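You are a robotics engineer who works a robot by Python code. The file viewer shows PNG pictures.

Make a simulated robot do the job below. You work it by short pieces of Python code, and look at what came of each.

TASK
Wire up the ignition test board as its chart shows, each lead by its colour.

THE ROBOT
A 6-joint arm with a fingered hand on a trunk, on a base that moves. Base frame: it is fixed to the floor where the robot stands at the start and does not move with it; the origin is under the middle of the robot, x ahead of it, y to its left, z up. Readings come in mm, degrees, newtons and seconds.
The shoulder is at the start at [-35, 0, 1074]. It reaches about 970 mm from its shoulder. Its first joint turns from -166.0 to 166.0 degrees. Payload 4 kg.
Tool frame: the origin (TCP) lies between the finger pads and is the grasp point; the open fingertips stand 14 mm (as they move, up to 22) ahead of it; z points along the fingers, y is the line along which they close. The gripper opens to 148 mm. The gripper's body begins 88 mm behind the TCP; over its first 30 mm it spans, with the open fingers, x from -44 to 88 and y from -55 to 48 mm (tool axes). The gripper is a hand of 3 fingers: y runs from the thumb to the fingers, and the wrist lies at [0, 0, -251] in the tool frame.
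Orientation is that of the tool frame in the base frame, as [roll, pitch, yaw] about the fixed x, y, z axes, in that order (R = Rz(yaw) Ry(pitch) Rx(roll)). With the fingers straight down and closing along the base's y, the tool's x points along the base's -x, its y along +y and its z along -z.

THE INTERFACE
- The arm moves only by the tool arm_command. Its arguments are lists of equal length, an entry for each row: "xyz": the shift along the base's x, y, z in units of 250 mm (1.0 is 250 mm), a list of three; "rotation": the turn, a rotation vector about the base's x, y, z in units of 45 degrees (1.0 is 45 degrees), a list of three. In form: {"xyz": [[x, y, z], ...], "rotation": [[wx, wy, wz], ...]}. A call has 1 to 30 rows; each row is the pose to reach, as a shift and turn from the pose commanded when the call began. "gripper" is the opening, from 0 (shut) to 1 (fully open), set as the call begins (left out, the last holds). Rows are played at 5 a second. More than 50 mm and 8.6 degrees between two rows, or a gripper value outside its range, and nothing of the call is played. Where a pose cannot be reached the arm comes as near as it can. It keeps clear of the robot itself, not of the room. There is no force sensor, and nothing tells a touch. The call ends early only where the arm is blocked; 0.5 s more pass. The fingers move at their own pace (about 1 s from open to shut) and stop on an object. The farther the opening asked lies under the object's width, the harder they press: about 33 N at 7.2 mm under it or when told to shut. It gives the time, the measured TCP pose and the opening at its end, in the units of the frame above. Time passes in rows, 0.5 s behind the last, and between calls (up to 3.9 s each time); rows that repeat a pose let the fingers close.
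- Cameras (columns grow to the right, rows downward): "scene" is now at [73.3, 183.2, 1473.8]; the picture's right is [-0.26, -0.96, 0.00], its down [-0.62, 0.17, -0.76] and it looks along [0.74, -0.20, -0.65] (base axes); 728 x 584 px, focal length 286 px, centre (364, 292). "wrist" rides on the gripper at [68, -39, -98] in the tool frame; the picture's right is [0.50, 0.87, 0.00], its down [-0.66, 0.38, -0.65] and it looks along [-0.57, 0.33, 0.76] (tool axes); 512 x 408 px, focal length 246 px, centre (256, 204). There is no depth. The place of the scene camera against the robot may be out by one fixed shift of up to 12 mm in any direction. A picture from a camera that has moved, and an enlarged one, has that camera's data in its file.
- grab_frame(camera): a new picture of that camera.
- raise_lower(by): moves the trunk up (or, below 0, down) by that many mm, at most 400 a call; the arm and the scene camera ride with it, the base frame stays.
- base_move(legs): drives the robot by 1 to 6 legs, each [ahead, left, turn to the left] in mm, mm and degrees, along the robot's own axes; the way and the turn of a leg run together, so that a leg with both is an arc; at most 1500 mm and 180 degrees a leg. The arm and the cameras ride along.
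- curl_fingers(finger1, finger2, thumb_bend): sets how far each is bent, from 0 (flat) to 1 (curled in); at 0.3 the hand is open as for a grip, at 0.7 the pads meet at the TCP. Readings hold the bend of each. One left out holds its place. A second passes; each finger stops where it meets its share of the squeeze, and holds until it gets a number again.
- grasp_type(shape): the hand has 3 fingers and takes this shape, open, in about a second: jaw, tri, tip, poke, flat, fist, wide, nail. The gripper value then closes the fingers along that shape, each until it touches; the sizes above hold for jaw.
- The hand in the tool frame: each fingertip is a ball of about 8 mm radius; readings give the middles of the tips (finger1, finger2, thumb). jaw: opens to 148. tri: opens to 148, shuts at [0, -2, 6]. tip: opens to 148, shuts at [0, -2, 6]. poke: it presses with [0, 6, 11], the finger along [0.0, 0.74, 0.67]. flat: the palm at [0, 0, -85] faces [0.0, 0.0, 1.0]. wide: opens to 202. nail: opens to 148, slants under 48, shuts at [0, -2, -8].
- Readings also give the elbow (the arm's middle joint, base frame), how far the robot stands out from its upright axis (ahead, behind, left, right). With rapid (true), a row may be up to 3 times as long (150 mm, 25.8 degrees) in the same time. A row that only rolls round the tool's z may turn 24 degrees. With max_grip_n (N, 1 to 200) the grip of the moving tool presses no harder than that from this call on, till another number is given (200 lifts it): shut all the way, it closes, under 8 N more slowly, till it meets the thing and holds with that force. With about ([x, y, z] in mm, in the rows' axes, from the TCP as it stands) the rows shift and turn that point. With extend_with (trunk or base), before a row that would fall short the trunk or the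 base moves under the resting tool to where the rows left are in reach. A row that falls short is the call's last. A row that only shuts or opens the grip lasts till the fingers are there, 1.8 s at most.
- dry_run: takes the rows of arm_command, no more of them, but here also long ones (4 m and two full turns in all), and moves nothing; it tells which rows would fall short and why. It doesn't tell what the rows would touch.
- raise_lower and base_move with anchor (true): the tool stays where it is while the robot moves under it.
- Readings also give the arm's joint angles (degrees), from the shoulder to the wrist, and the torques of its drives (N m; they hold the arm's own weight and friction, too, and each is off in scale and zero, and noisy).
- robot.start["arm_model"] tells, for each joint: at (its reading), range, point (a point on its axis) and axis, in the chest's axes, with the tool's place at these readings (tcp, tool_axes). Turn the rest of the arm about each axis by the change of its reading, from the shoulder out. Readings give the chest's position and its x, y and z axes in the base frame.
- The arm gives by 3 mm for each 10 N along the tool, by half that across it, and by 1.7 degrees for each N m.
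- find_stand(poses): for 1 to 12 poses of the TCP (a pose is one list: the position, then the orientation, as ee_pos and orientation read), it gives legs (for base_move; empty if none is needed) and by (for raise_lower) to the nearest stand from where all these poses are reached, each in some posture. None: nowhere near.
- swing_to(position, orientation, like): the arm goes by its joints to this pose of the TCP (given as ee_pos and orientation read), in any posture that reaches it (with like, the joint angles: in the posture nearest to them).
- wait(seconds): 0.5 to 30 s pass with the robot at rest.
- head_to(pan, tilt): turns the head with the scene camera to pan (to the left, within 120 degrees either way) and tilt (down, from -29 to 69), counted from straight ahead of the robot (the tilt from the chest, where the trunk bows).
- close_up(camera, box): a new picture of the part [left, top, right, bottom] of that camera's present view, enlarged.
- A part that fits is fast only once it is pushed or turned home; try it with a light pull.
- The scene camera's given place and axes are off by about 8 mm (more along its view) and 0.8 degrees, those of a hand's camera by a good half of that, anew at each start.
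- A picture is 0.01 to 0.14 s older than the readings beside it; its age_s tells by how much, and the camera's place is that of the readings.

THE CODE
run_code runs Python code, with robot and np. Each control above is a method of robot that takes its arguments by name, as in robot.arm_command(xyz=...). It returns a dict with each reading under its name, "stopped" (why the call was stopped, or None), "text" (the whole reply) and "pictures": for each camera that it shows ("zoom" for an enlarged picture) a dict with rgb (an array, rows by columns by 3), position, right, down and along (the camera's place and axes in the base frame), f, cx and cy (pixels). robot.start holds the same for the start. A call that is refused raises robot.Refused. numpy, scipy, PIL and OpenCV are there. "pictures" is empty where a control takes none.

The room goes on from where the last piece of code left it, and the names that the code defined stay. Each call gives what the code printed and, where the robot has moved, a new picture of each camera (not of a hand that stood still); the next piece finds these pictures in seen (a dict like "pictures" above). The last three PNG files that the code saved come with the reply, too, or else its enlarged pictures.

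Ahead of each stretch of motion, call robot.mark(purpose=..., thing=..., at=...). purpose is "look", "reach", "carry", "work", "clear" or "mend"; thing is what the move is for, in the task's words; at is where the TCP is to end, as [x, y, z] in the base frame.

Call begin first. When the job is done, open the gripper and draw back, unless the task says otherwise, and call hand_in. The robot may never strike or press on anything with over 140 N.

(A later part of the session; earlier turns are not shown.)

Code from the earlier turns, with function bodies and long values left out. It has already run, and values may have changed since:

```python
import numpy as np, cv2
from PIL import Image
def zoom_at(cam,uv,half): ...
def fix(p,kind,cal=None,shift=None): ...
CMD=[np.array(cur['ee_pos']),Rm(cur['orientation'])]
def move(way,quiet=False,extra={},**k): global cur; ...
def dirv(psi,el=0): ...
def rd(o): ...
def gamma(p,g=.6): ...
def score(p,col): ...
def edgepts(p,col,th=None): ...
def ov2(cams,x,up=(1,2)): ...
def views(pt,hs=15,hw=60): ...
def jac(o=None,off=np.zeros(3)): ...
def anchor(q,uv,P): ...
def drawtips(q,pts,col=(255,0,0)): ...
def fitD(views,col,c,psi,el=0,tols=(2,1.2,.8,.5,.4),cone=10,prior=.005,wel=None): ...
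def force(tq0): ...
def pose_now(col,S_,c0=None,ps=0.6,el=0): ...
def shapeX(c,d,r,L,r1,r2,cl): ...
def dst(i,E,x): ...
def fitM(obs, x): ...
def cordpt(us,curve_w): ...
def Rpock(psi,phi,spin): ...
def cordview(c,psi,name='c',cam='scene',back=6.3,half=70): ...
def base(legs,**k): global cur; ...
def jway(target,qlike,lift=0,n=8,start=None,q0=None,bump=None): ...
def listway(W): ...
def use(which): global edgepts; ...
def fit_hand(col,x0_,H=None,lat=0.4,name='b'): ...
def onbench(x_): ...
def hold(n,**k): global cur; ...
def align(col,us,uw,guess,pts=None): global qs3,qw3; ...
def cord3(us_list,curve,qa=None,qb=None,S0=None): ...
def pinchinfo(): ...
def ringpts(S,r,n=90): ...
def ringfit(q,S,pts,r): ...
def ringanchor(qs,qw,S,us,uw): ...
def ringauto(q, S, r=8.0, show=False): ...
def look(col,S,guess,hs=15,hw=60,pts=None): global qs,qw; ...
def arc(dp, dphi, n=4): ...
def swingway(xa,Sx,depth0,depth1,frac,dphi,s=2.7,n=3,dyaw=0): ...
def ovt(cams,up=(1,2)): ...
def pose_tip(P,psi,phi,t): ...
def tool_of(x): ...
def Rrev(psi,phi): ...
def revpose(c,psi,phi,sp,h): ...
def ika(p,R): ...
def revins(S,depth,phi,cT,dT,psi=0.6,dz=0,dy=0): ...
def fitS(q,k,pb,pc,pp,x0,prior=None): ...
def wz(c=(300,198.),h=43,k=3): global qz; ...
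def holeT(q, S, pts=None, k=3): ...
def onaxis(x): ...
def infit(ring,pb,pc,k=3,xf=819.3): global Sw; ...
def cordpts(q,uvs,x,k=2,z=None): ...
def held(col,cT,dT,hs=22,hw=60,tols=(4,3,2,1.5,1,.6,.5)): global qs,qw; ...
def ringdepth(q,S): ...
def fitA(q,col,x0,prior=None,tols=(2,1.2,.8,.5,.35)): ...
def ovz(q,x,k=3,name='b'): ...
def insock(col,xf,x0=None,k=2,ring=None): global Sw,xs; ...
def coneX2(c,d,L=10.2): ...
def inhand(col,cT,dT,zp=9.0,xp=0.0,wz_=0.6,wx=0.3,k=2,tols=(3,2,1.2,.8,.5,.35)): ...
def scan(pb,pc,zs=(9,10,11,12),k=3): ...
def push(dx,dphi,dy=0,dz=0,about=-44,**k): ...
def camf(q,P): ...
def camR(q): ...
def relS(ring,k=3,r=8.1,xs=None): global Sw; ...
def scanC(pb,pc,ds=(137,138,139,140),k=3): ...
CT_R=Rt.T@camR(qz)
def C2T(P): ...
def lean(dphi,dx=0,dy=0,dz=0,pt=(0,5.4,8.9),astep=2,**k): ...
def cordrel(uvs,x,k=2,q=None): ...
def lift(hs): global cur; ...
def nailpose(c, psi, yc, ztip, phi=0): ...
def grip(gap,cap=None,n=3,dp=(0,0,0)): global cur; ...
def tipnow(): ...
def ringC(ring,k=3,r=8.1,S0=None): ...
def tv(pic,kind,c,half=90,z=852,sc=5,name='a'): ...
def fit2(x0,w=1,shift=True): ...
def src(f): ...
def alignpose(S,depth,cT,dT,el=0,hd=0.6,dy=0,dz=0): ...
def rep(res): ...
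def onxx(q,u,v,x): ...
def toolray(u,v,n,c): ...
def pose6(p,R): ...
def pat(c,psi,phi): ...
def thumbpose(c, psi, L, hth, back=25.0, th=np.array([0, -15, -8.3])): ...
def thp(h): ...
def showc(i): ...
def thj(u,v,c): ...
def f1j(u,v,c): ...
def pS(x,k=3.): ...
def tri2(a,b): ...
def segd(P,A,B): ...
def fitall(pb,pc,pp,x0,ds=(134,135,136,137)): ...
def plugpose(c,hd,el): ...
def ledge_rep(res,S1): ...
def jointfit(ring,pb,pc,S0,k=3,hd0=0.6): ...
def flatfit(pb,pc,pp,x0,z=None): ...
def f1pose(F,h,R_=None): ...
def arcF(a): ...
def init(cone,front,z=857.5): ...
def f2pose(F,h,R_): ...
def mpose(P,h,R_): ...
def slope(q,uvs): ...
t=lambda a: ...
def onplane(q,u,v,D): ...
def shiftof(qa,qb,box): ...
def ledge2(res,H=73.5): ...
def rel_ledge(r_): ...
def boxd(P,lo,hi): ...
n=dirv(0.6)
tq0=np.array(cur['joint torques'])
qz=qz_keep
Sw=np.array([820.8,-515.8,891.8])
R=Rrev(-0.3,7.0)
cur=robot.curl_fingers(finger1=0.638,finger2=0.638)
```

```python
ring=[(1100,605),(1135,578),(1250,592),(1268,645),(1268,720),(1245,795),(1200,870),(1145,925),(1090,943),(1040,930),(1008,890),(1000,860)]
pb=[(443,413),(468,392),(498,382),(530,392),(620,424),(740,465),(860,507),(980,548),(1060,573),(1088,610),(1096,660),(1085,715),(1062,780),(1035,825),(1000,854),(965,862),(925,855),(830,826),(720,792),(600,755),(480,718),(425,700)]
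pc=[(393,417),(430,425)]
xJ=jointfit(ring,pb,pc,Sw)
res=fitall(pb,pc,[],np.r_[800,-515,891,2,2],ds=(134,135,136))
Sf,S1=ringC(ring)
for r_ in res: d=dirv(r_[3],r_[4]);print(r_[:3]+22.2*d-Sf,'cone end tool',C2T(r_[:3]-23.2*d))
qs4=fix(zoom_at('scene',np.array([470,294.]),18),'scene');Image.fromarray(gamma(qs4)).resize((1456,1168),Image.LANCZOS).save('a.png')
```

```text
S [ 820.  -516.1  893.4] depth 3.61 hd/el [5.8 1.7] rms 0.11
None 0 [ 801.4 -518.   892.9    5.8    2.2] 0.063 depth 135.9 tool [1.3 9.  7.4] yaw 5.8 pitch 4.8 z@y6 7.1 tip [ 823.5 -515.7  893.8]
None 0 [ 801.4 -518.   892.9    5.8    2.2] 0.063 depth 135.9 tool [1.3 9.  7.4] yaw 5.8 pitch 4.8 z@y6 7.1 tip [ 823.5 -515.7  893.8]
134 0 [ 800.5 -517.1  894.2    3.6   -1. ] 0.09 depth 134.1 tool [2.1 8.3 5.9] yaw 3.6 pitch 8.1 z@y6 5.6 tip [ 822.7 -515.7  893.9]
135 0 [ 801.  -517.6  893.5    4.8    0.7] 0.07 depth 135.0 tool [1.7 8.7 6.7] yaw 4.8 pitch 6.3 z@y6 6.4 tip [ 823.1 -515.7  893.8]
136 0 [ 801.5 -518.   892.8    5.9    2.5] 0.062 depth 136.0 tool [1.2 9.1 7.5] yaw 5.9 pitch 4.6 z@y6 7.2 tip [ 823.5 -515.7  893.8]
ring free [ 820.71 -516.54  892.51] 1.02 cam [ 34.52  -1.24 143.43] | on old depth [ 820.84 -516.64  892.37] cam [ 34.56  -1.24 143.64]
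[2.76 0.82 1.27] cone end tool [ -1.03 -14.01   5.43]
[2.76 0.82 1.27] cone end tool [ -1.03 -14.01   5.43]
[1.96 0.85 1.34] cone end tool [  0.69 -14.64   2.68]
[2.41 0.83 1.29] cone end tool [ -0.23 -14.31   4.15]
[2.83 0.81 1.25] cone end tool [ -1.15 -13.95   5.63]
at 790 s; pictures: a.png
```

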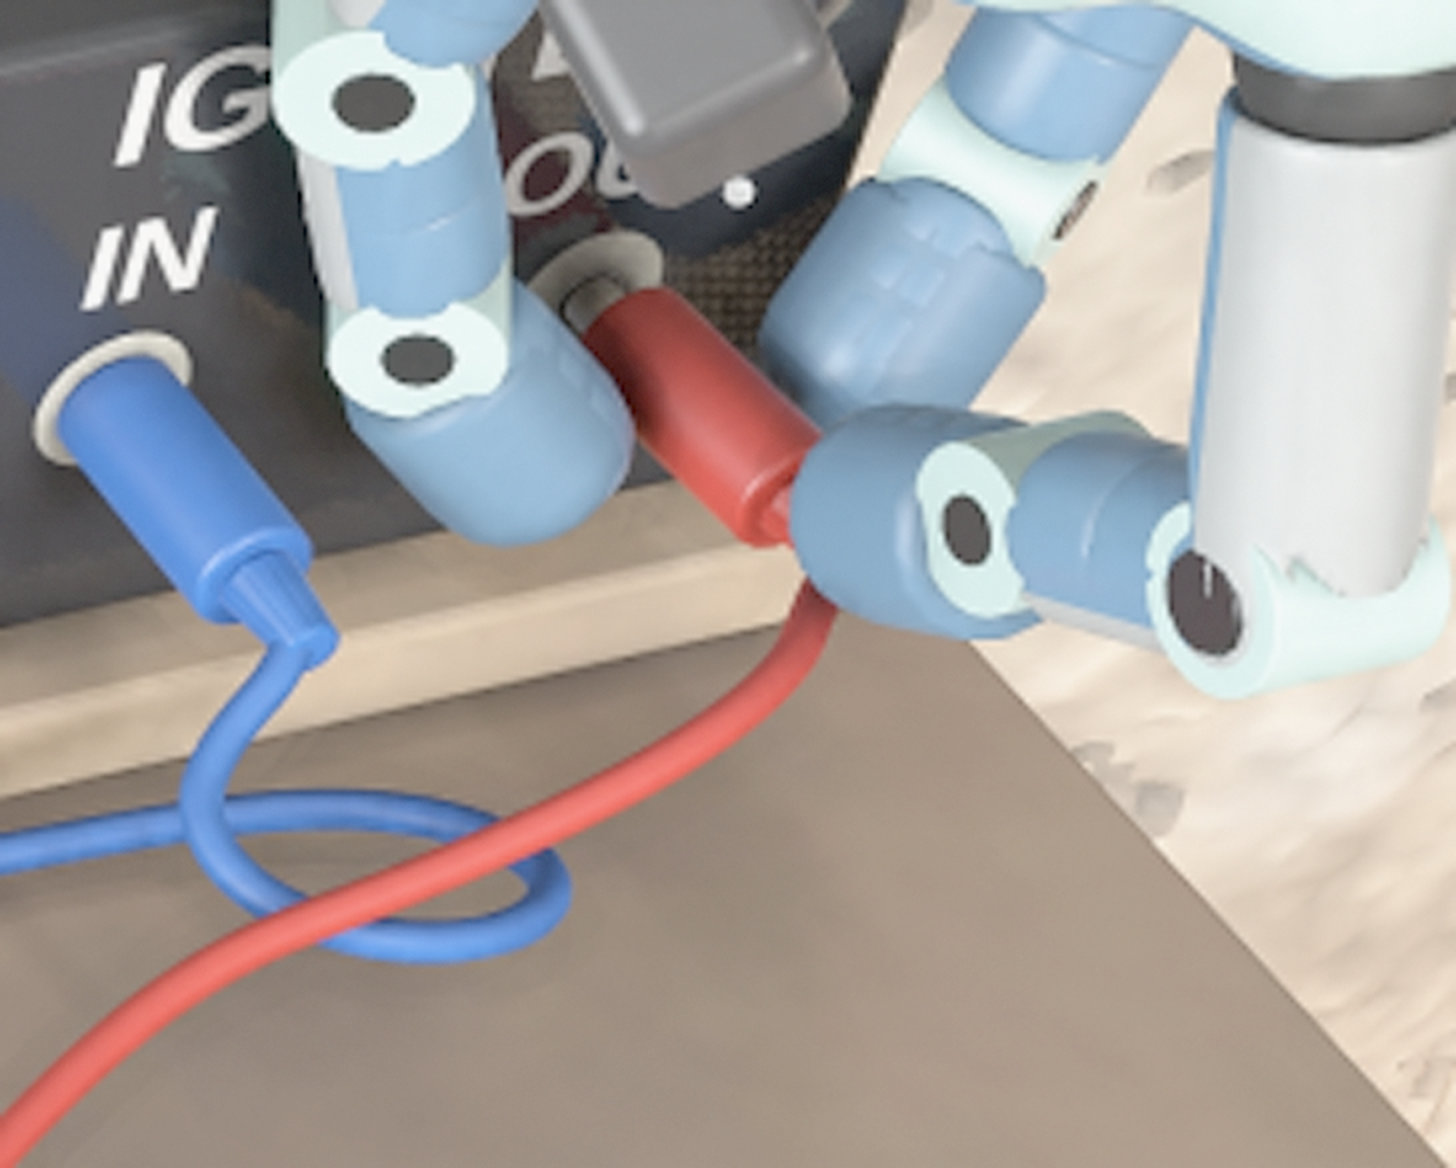

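```python
r_=res[1];E=CMD[0]+CMD[1]@C2T(r_[:3]-23.2*dirv(r_[3],r_[4]));dW=CMD[1]@(CT_R@(camR(qz).T@dirv(r_[3],r_[4])));print(E,dW)
thR=np.array([1.3,-21.5,5.6]);R=Rrev(2.5,8.5)
pC=E-7.3*dW-R@thR;pB=pC-10*n+[0,0,0.3];print(pC,pB-CMD[0])
robot.mark(purpose='reach',thing='tail of the red plug in IGNITER OUT',at=[float(a) for a in pB])
o=move([(pB,R)],step=4,quiet=True);print('F',force(tq0))
cur=robot.curl_fingers(thumb_bend=0.63);rd(cur);print('F',force(tq0),cur['ee_pos'])
wz((292,192),62,3)
```

```text
[ 782.28 -521.91  891.24] [0.99 0.09 0.04]
[ 795.5  -523.01  899.68] [-10.03  -2.16   1.65]
F [0.  0.5 0.6]
792.1 [0.63, 0.63, 0.63] [[18.3, 9.3, 6.1], [-17.8, 11.4, 6.0], [0.1, -20.7, 6.1]]
F [-0.2  0.2  0.2] [783.3, -520.7, 900.1]
at 792 s; pictures: scene, wrist, b.png
```

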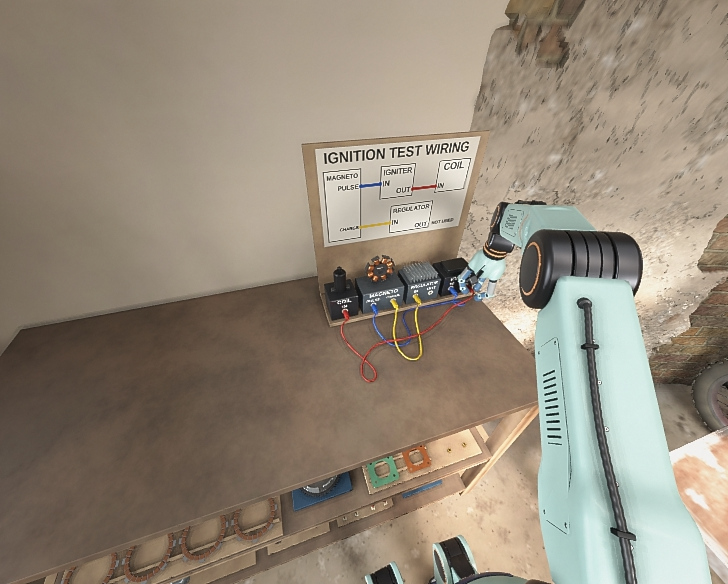

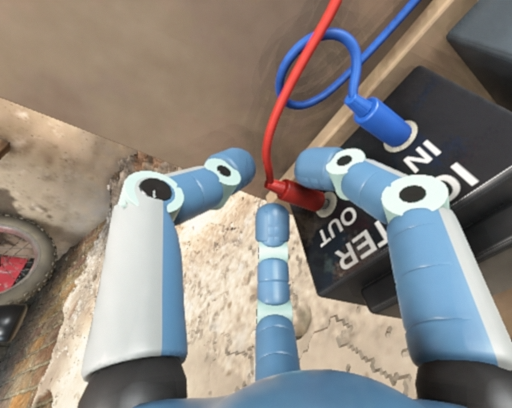

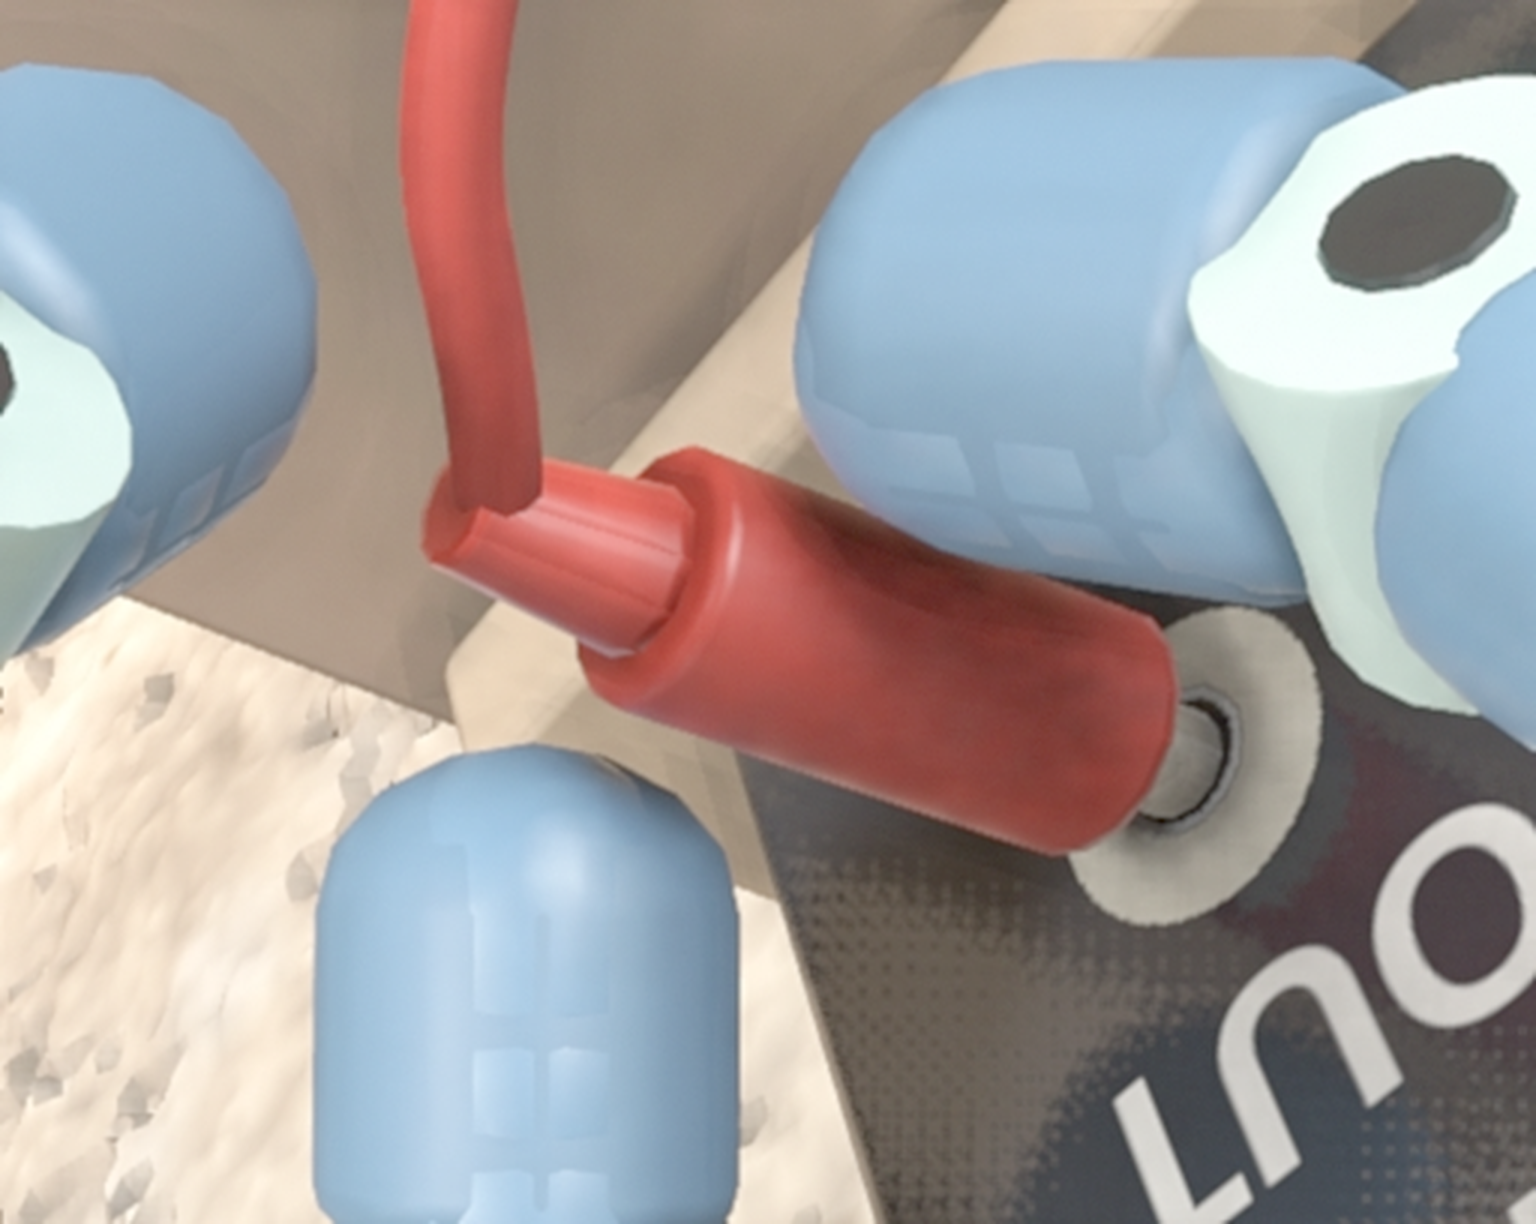

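```python
ring=[(1170,630),(1200,611),(1240,606),(1285,625),(1315,670),(1321,725),(1300,795),(1260,860),(1205,910),(1150,926),(1105,912),(1078,880)]
pb=[(643,473),(665,455),(695,447),(725,456),(800,485),(870,513),(1080,592),(1145,616),(1168,645),(1177,690),(1168,740),(1145,795),(1115,830),(1080,851),(1050,854),(970,828),(880,797),(780,763),(680,729),(615,707),(590,688),(579,655)]
pc=[(445,465),(426,500),(422,545),(435,567),(490,597),(550,630),(555,459),(600,469)]
xJ=jointfit(ring,pb,pc,Sw)
res=fitall(pb,pc,[],np.r_[800,-515,891,2,2],ds=(139,140,141))
Sf,S1=ringC(ring)
for r_ in res: d=dirv(r_[3],r_[4]);print(r_[:3]+22.2*d-Sf,'cone end tool',C2T(r_[:3]-23.2*d))
dJ=dirv(xJ[4],xJ[5]);EJ=xJ[:3]+(xJ[3]-45.4)*dJ;print('joint cone end tool',C2T(EJ),C2T(xJ[:3]))
```

```text
S [ 820.7 -516.   892. ] depth 3.16 hd/el [ 3.8 -1.3] rms 0.103
None 0 [ 801.9 -517.4  892.3    3.7   -1. ] 0.077 depth 140.1 tool [ 2.3 18.   9.9] yaw 1.1 pitch 9.3 z@y6 7.9 tip [ 824.  -516.   891.9]
None 0 [ 801.9 -517.4  892.3    3.7   -1. ] 0.077 depth 140.1 tool [ 2.3 18.   9.9] yaw 1.1 pitch 9.3 z@y6 7.9 tip [ 824.  -516.   891.9]
139 0 [ 801.2 -517.   893.     3.    -2.1] 0.084 depth 139.0 tool [ 2.8 17.5  9. ] yaw 0.4 pitch 10.4 z@y6 6.9 tip [ 823.4 -515.8  892.2]
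140 0 [ 801.8 -517.4  892.4    3.7   -1.1] 0.076 depth 140.0 tool [ 2.4 17.9  9.8] yaw 1.1 pitch 9.4 z@y6 7.8 tip [ 823.9 -515.9  891.9]
141 0 [ 802.4 -517.8  891.7    4.4   -0.1] 0.08 depth 141.0 tool [ 1.9 18.4 10.5] yaw 1.8 pitch 8.3 z@y6 8.7 tip [ 824.5 -516.1  891.7]
ring free [ 820.41 -515.83  892.27] 0.88 cam [ 41.82   0.17 147.77] | on old depth [ 820.77 -516.03  891.9 ] cam [ 41.97   0.16 148.3 ]
[ 3.61 -0.14 -0.38] cone end tool [ 1.85 -4.93  6.13]
[ 3.61 -0.14 -0.38] cone end tool [ 1.85 -4.93  6.13]
[ 2.97  0.04 -0.05] cone end tool [ 2.63 -5.36  4.84]
[ 3.54 -0.12 -0.35] cone end tool [ 1.93 -4.97  5.99]
[ 4.1  -0.27 -0.62] cone end tool [ 1.21 -4.58  7.18]
joint cone end tool [ 1.98 -5.02  5.85] [ 2.81 36.63 12.88]
at 792 s; pictures: none, as the robot has not moved
```

```python
p0=CMD[0].copy();tq0=np.array(cur['joint torques'])
robot.mark(purpose='work',thing='red plug into IGNITER OUT',at=[float(a) for a in p0+11*n+[0,1,2]])
o=move([(p0+4*n+[0,0.4,1.7],R),(p0+8.2*n+[0,0.6,2.1],R),(p0+10.8*n+[0,1.0,2.1],R)],step=2.6,quiet=True);print('F',force(tq0),cur['ee_pos']);rd(cur)
wz((280,190),60,3)
```

```text
F [2.4 0.2 0.4] [792.3, -518.9, 901.8]
793.7 [0.63, 0.63, 0.63] [[18.3, 9.3, 6.1], [-17.8, 11.4, 6.0], [1.2, -22.5, 7.4]]
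at 794 s; pictures: scene, wrist, b.png
```

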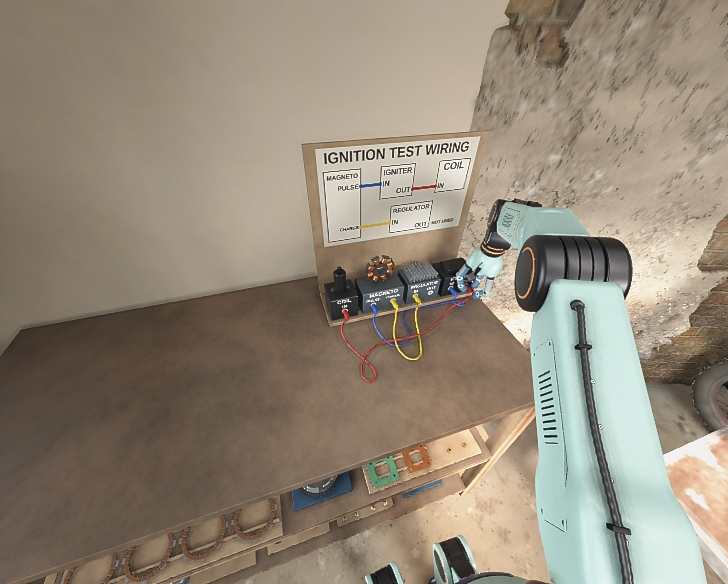

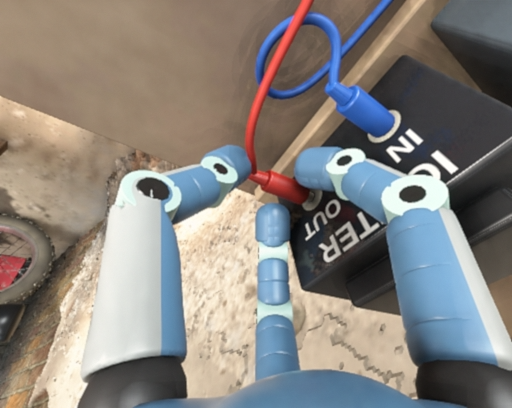

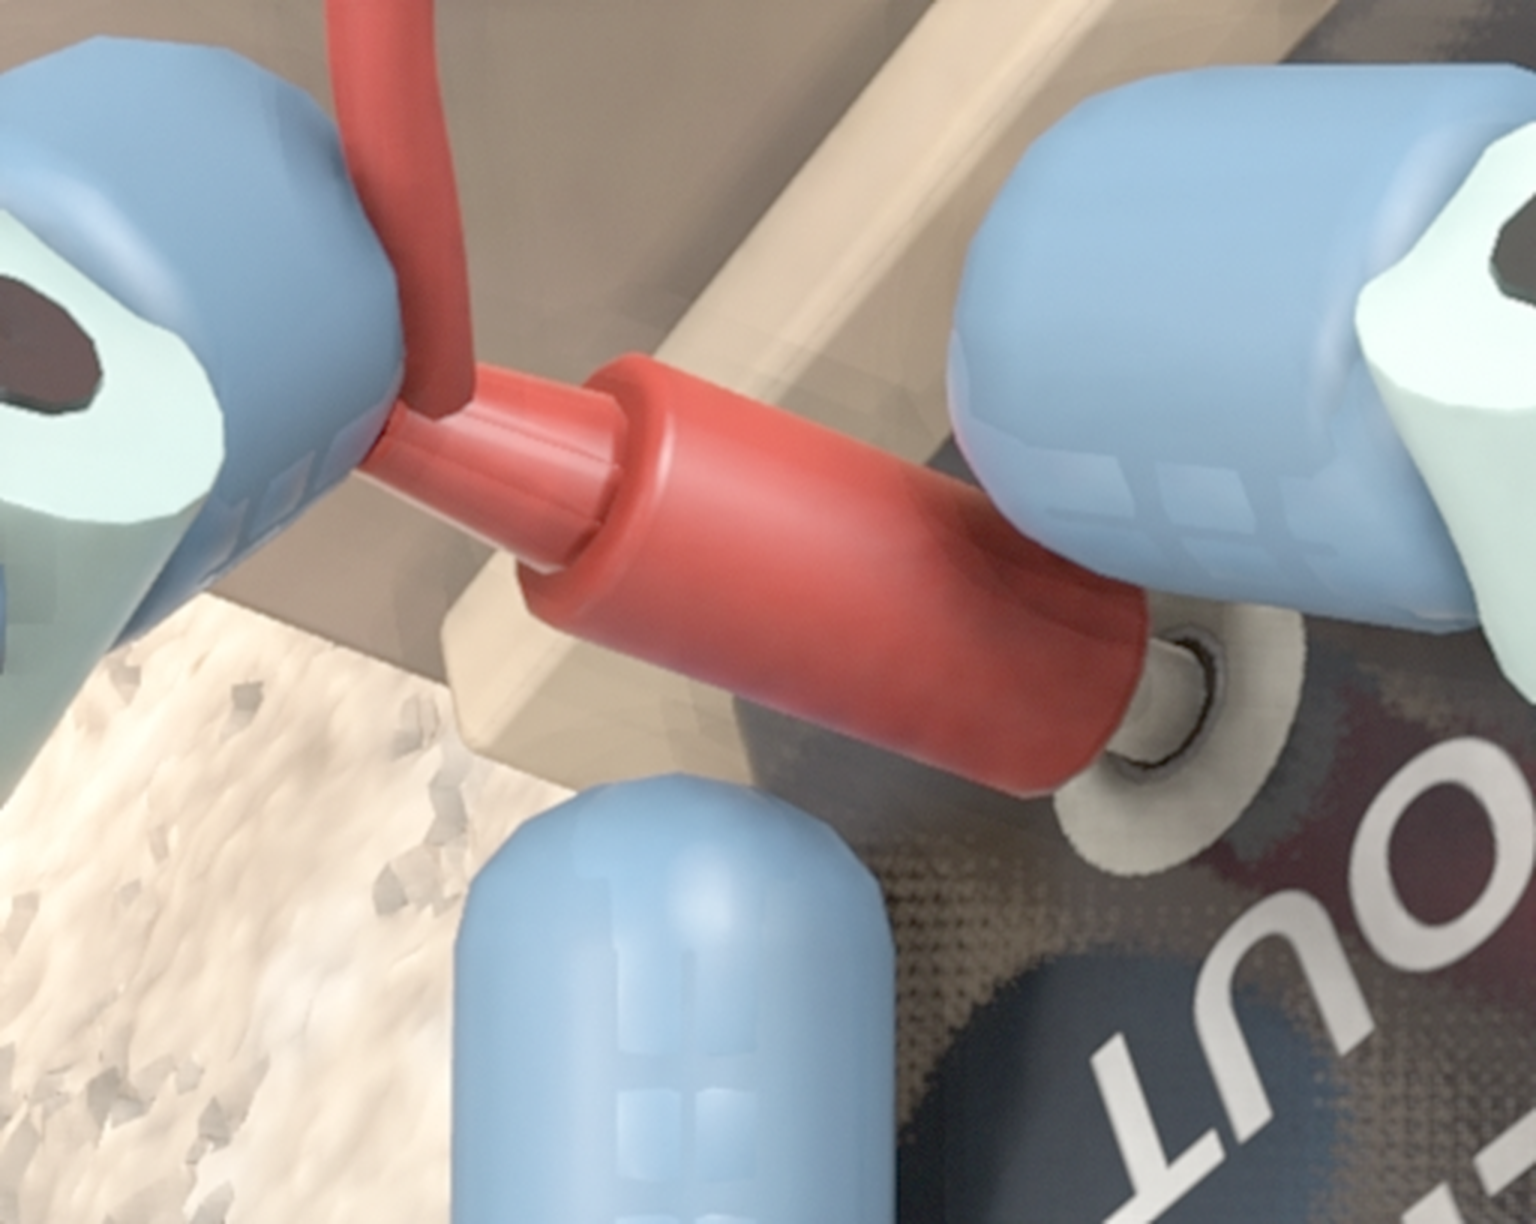

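```python
o=move([(CMD[0]+0.6*n+[0,0.3,-2.2],R)],step=1.3,quiet=True);print('F',force(tq0),cur['ee_pos']);rd(cur)
cur=robot.curl_fingers(thumb_bend=0.662);rd(cur);print('F',force(tq0),cur['ee_pos'])
wz((280,190),60,3)
```

```text
F [ 1.3 -0.2  0.6] [792.2, -519.9, 900.9]
794.6 [0.63, 0.63, 0.63] [[18.3, 9.3, 6.1], [-17.8, 11.4, 6.0], [-0.6, -23.7, 7.3]]
795.8 [0.63, 0.63, 0.66] [[18.3, 9.3, 6.1], [-17.8, 11.4, 6.0], [-0.6, -10.6, 2.3]]
F [8.5 0.  3.8] [788.5, -519.5, 899.6]
at 796 s; pictures: scene, wrist, b.png
```

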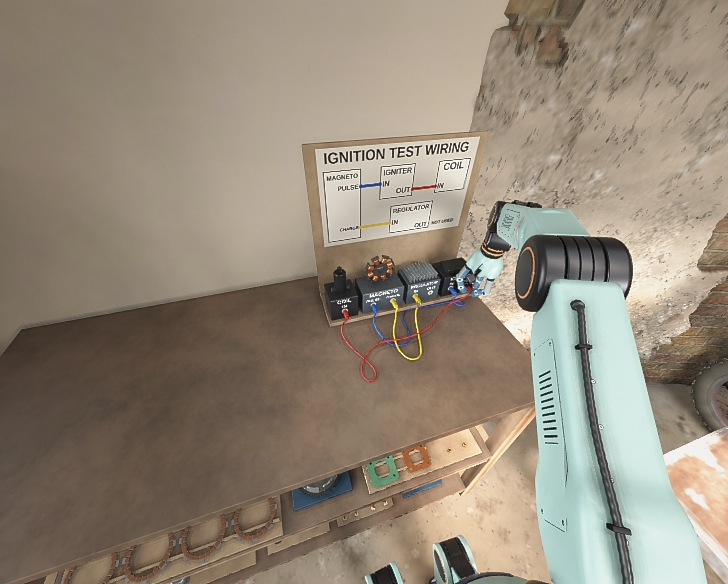

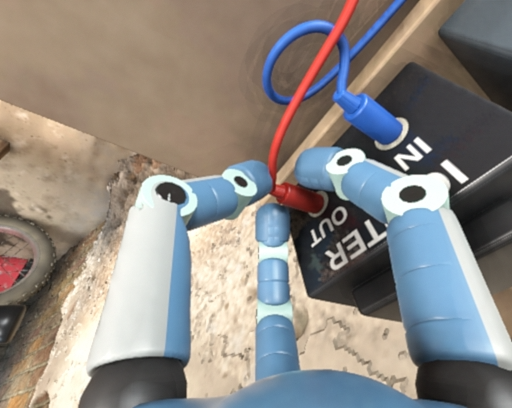

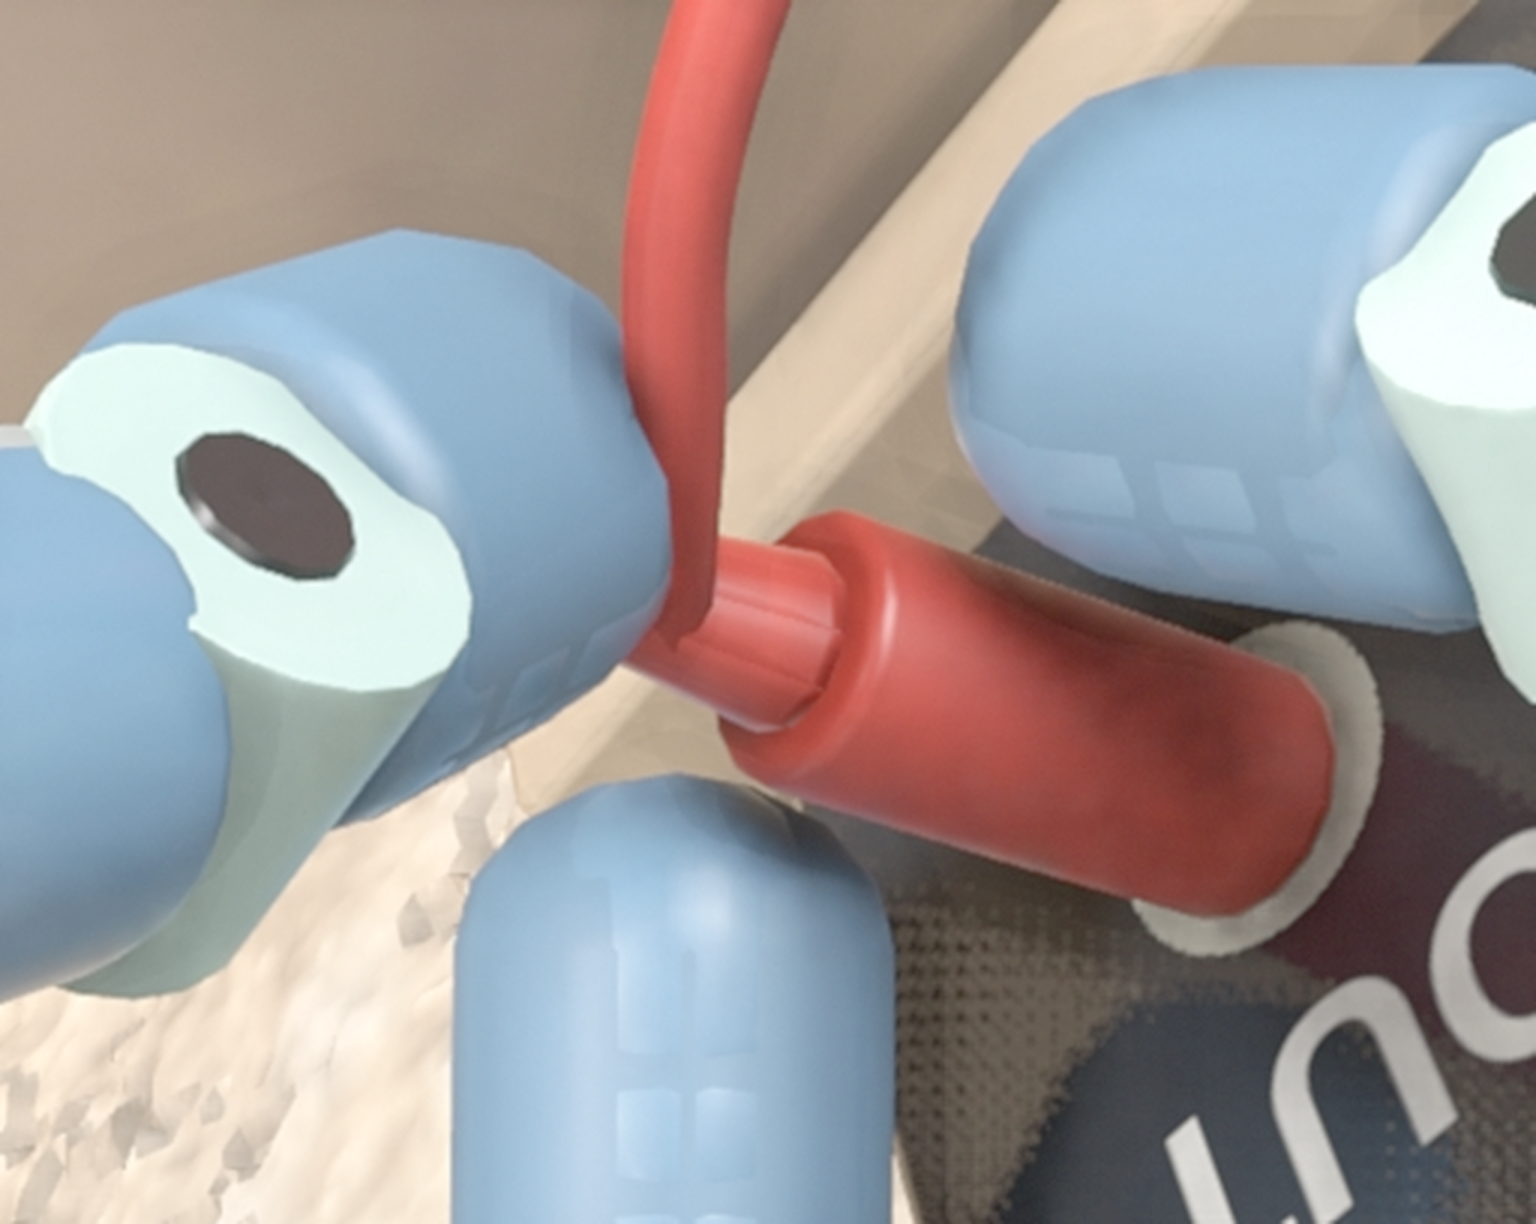

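```python
ring=[(1134,903),(1150,930),(1178,951),(1215,957),(1268,940),(1318,893),(1360,828),(1381,755),(1378,690),(1355,645),(1310,621),(1265,628)]
pb=[(782,540),(808,520),(840,510),(870,519),(950,546),(1060,585),(1170,625),(1270,662),(1305,680),(1328,715),(1335,760),(1322,815),(1295,868),(1255,905),(1215,918),(1180,912),(1100,889),(1000,859),(900,828),(800,796),(748,775),(725,748),(719,720)]
pc=[(725,538),(770,544),(630,669),(665,688),(705,707)]
xJ=jointfit(ring,pb,pc,Sw)
res=fitall(pb,pc,[],np.r_[807,-516,892,0,0],ds=())
Sf,S1=ringC(ring)
for r_ in res: d=dirv(r_[3],r_[4]);print(r_[:3]+22.2*d-Sf,'cone end tool',C2T(r_[:3]-23.2*d))
qs4=fix(zoom_at('scene',np.array([463,291.]),18),'scene');Image.fromarray(gamma(qs4)).resize((1456,1168),Image.LANCZOS).save('a.png')
```

```text
S [ 820.6 -515.3  892.2] depth 8.99 hd/el [ 2.9 -4.8] rms 0.103
None 0 [ 807.6 -516.2  893.1    2.9   -4.2] 0.055 depth 139.3 tool [ 1.4 17.9  8.1] yaw 0.3 pitch 12.1 z@y6 5.6 tip [ 829.7 -515.   891.5]
None 0 [ 807.6 -516.2  893.1    2.9   -4.2] 0.055 depth 139.3 tool [ 1.4 17.9  8.1] yaw 0.3 pitch 12.1 z@y6 5.6 tip [ 829.7 -515.   891.5]
ring free [ 819.99 -514.83  892.64] 0.47 cam [ 36.01  -0.19 144.49] | on old depth [ 820.96 -515.41  891.72] cam [ 36.4   -0.15 145.89]
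[ 9.75 -0.21 -1.18] cone end tool [ 1.29 -4.76  3.28]
[ 9.75 -0.21 -1.18] cone end tool [ 1.29 -4.76  3.28]
at 796 s; pictures: a.png
```

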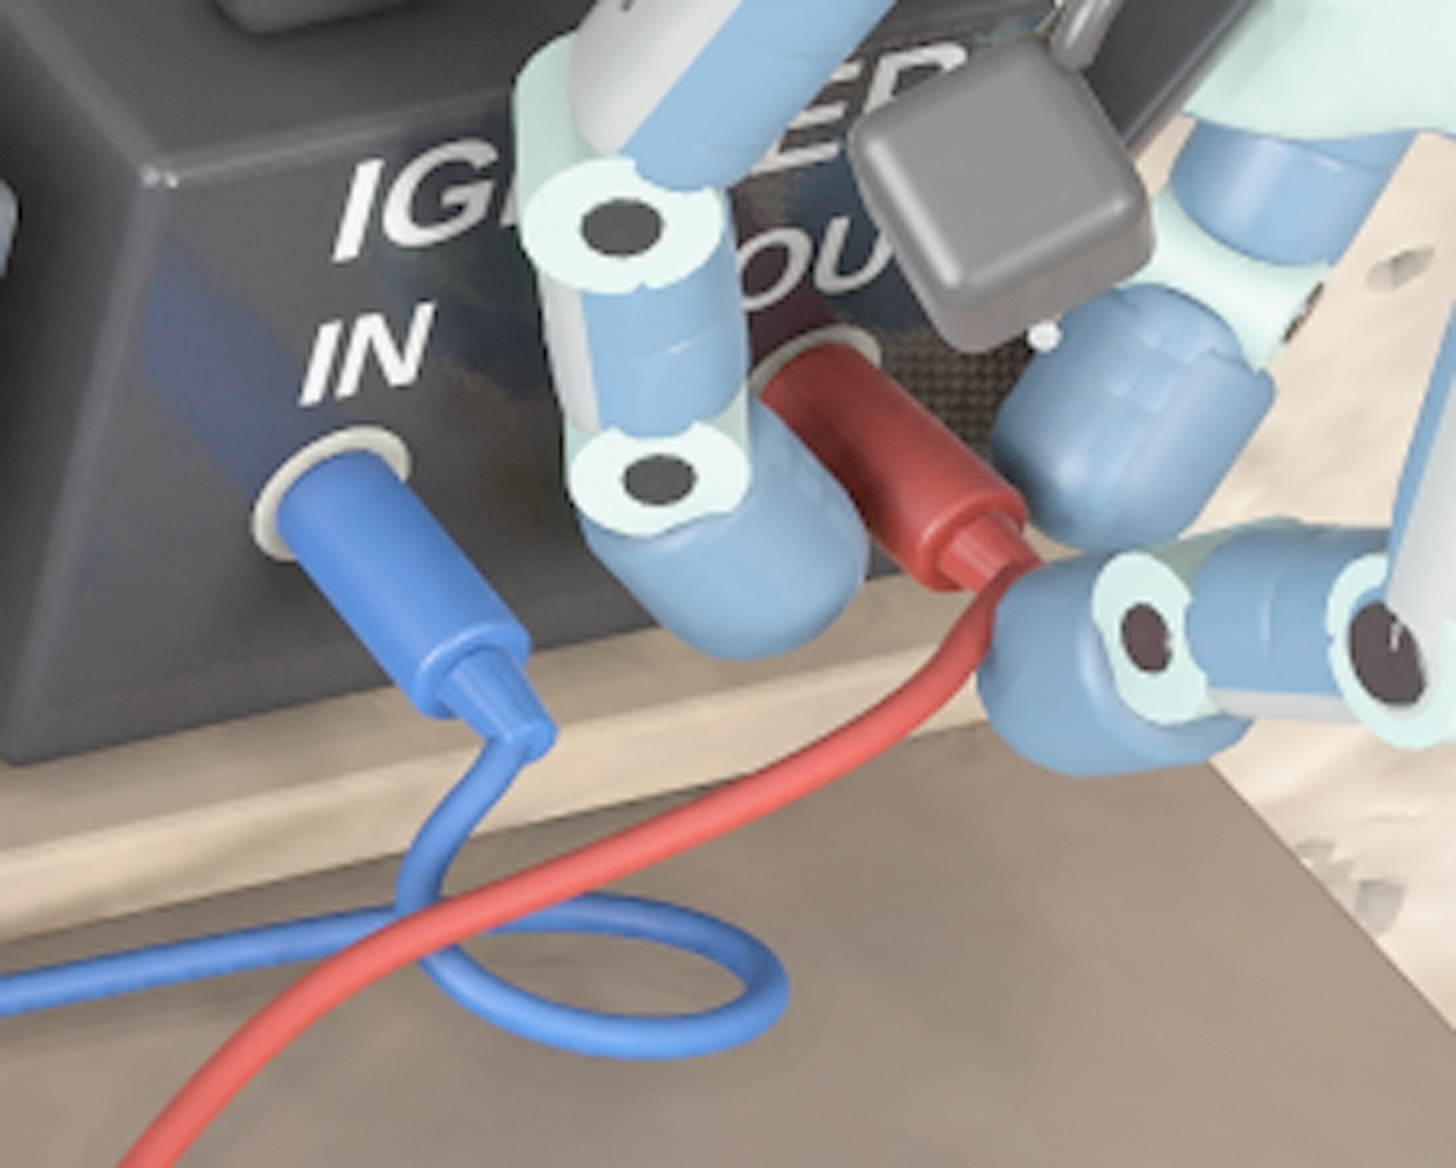

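```python
o=move([(CMD[0]+0.8*n+[0,0.4,-2.2],R),(CMD[0]+3.0*n+[0,0.8,-3.2],R)],step=1.3,quiet=True);print('F',force(tq0),cur['ee_pos']);rd(cur)
wz((280,190),60,3)
```

```text
F [7.8 1.3 0.4] [794.1, -519.6, 897.7]
797.3 [0.63, 0.63, 0.66] [[19.3, 10.6, 5.8], [-17.8, 11.4, 6.0], [-0.2, -15.2, 5.7]]
at 797 s; pictures: scene, wrist, b.png
```

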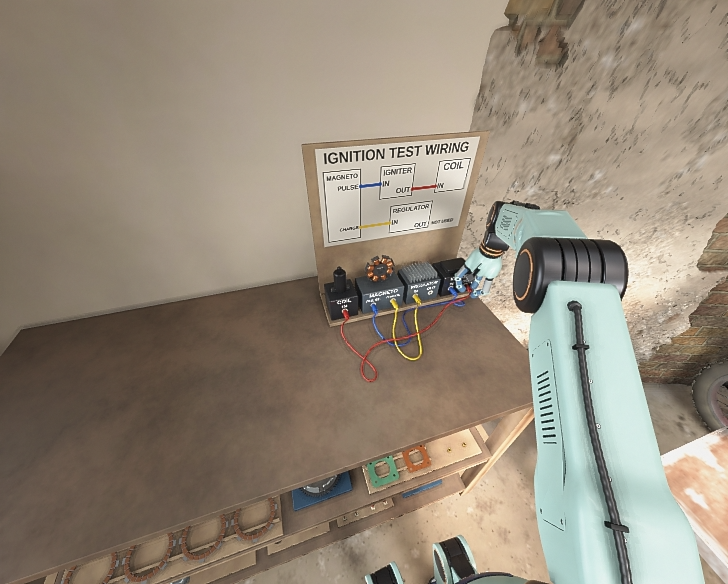

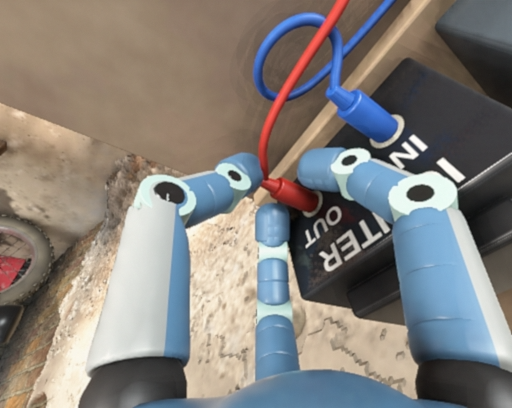

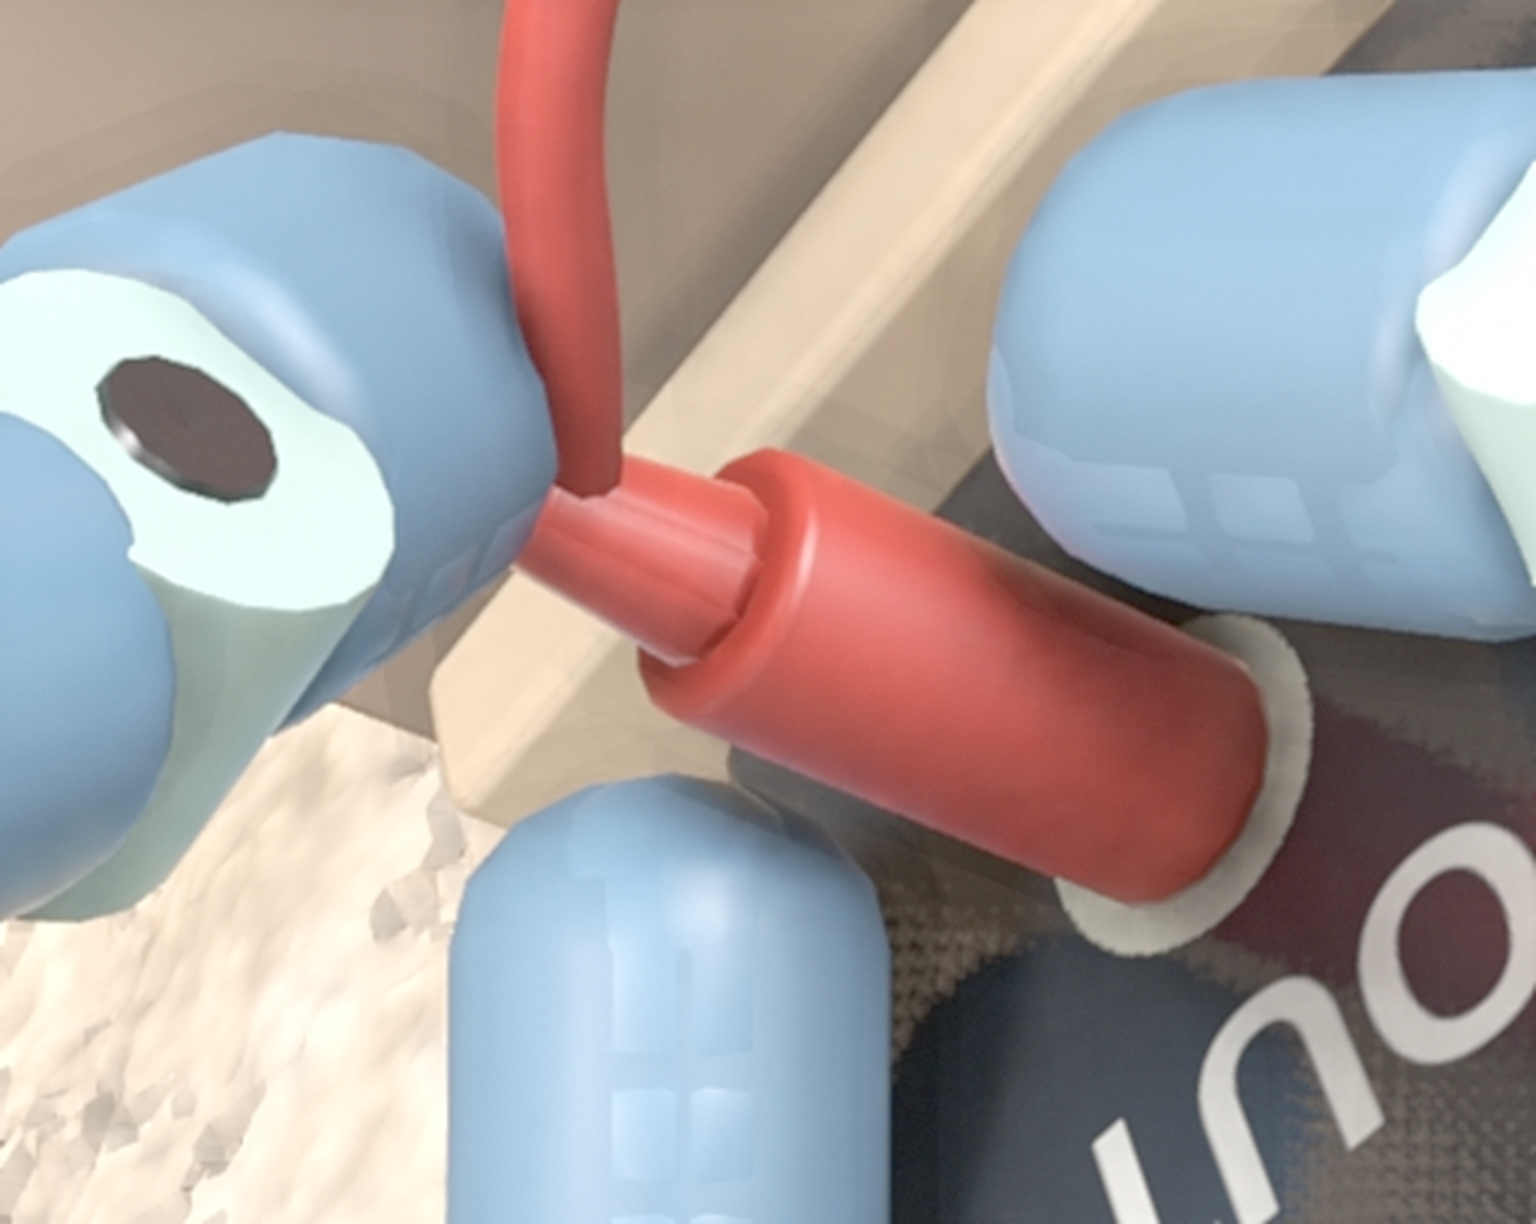

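```python
ring=[(1056,885),(1070,920),(1098,946),(1140,957),(1195,941),(1250,892),(1292,825),(1311,750),(1308,690),(1285,640),(1245,615),(1200,620)]
pb=[(718,473),(742,455),(772,448),(800,457),(880,490),(990,540),(1100,592),(1200,638),(1243,661),(1262,695),(1269,735),(1258,790),(1232,845),(1195,885),(1152,904),(1120,899),(1040,869),(940,829),(840,789),(740,748),(668,716),(646,690),(640,655)]
pc=[(635,456),(680,467),(518,572),(560,596),(610,626)]
xJ=jointfit(ring,pb,pc,Sw)
res=fitall(pb,pc,[],np.r_[807,-516,892,0,0],ds=())
Sf,S1=ringC(ring)
for r_ in res[:1]: d=dirv(r_[3],r_[4]);print(r_[:3]+22.2*d-Sf,'cone end tool',C2T(r_[:3]-23.2*d))
qz_keep=qz
qh=fix(zoom_at('wrist',np.array([368,116.]),54),'wrist');Image.fromarray(gamma(qh)).resize((1536,1224),Image.LANCZOS).save('c.png')
```

```text
S [ 820.1 -515.3  892.2] depth 9.18 hd/el [0.4 0.3] rms 0.091
None 0 [ 807.4 -515.6  891.7    1.1    0.9] 0.056 depth 136.6 tool [ 2.2 13.3  7.2] yaw -1.6 pitch 7.3 z@y6 6.2 tip [ 829.6 -515.2  892.1]
None 0 [ 807.4 -515.6  891.7    1.1    0.9] 0.056 depth 136.6 tool [ 2.2 13.3  7.2] yaw -1.6 pitch 7.3 z@y6 6.2 tip [ 829.6 -515.2  892.1]
ring free [ 819.73 -515.14  892.71] 0.33 cam [ 32.08  -0.3  141.34] | on old depth [ 820.72 -515.76  891.7 ] cam [ 32.44  -0.29 142.84]
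[ 9.88 -0.02 -0.65] cone end tool [ 2.8  -9.65  4.21]
at 797 s; pictures: c.png
```

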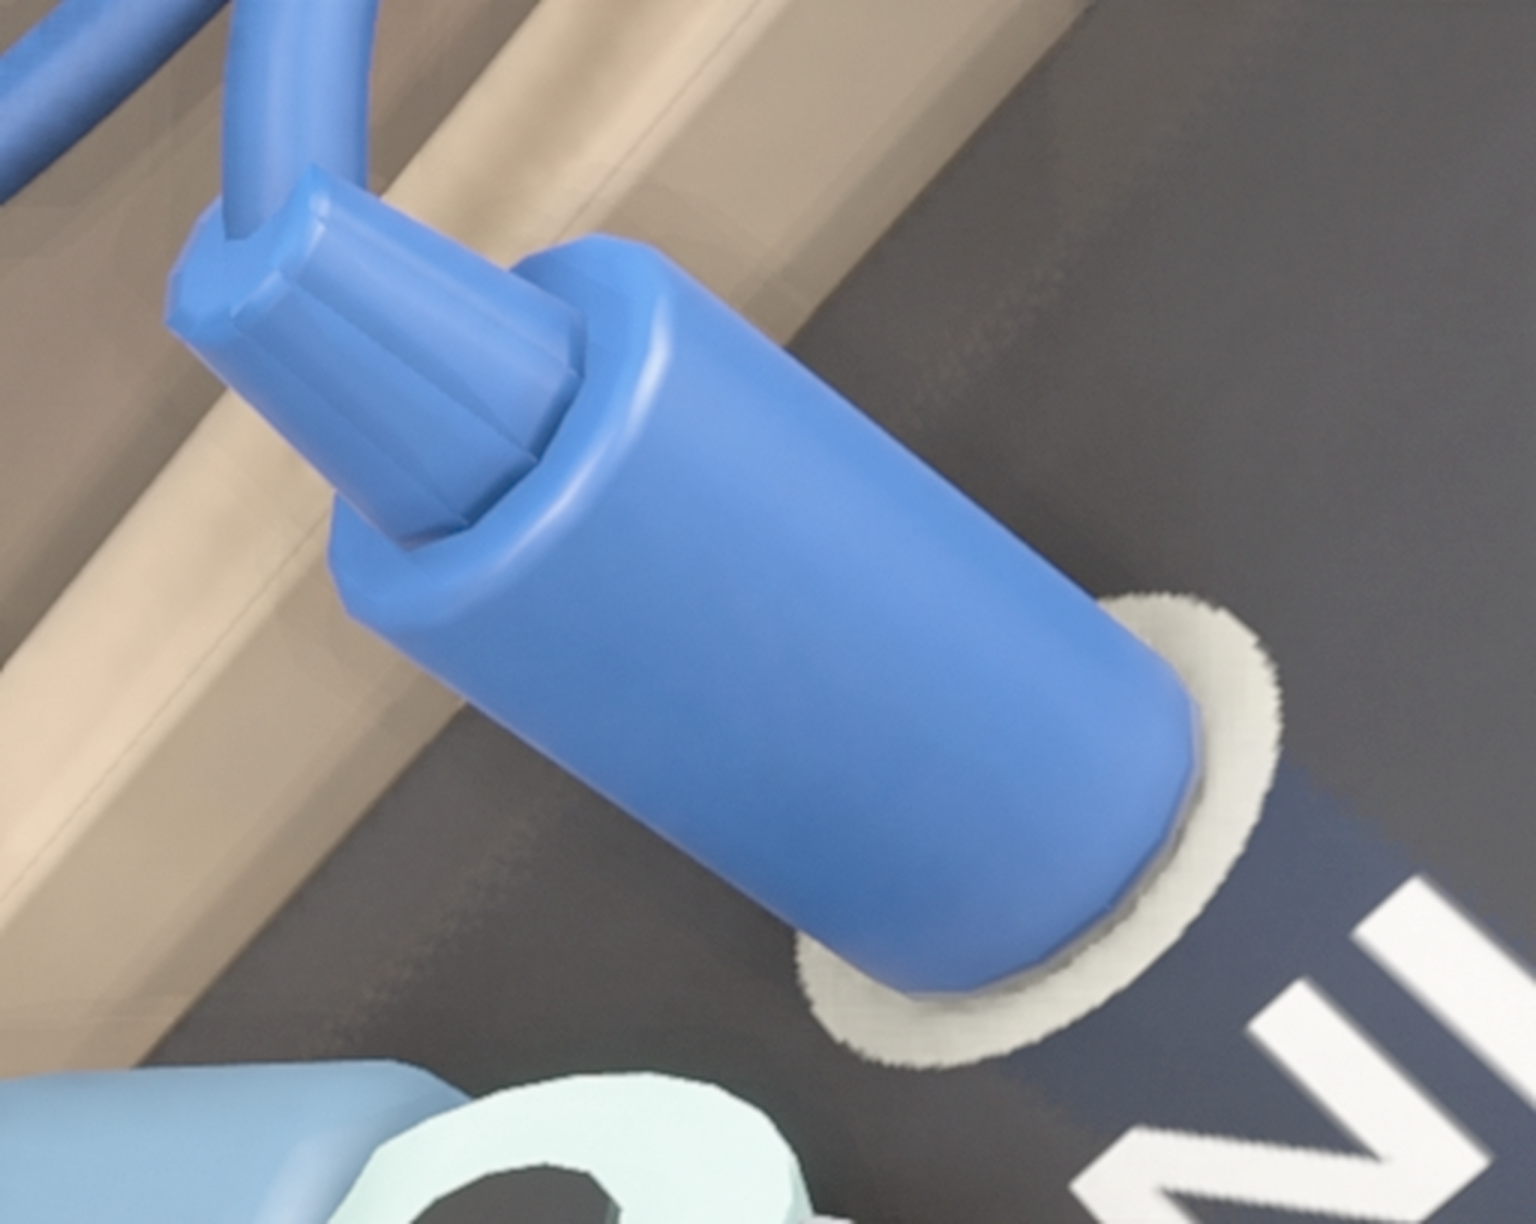

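```python
qz=qz_keep;p0=CMD[0].copy()
robot.mark(purpose='clear',thing='red plug in IGNITER OUT',at=[float(a) for a in p0+[-26,0,52]])
o=move([(p0-6.5*n,R)],step=3.5,quiet=True);print('F',force(tq0));rd(cur)
cur=robot.curl_fingers(thumb_bend=0.57);rd(cur);print('F',force(tq0))
wz((290,192),60,3);qz_rel=qz
qh=fix(zoom_at('wrist',np.array([376,122.]),54),'wrist');Image.fromarray(gamma(qh)).resize((1536,1224),Image.LANCZOS).save('c.png')
o=move([(p0+[-9,0,16],R),(p0+[-26,0,52],R)],step=10,quiet=True);print('F',force(tq0));rd(cur)
```

```text
F [4.  0.6 1.1]
798.0 [0.63, 0.63, 0.67] [[17.9, 9.7, 6.0], [-17.8, 11.4, 6.0], [-0.5, -11.3, 4.9]]
799.0 [0.63, 0.63, 0.55] [[17.9, 9.7, 6.0], [-17.8, 11.4, 6.0], [0.1, -34.2, 5.9]]
F [-0.1 -0.2  0.6]
F [ 0.3 -0.3 -1.2]
800.8 [0.63, 0.63, 0.56] [[17.9, 9.7, 6.0], [-17.8, 11.4, 6.0], [0.1, -34.2, 5.9]]
at 801 s; pictures: scene, wrist, b.png, c.png
```

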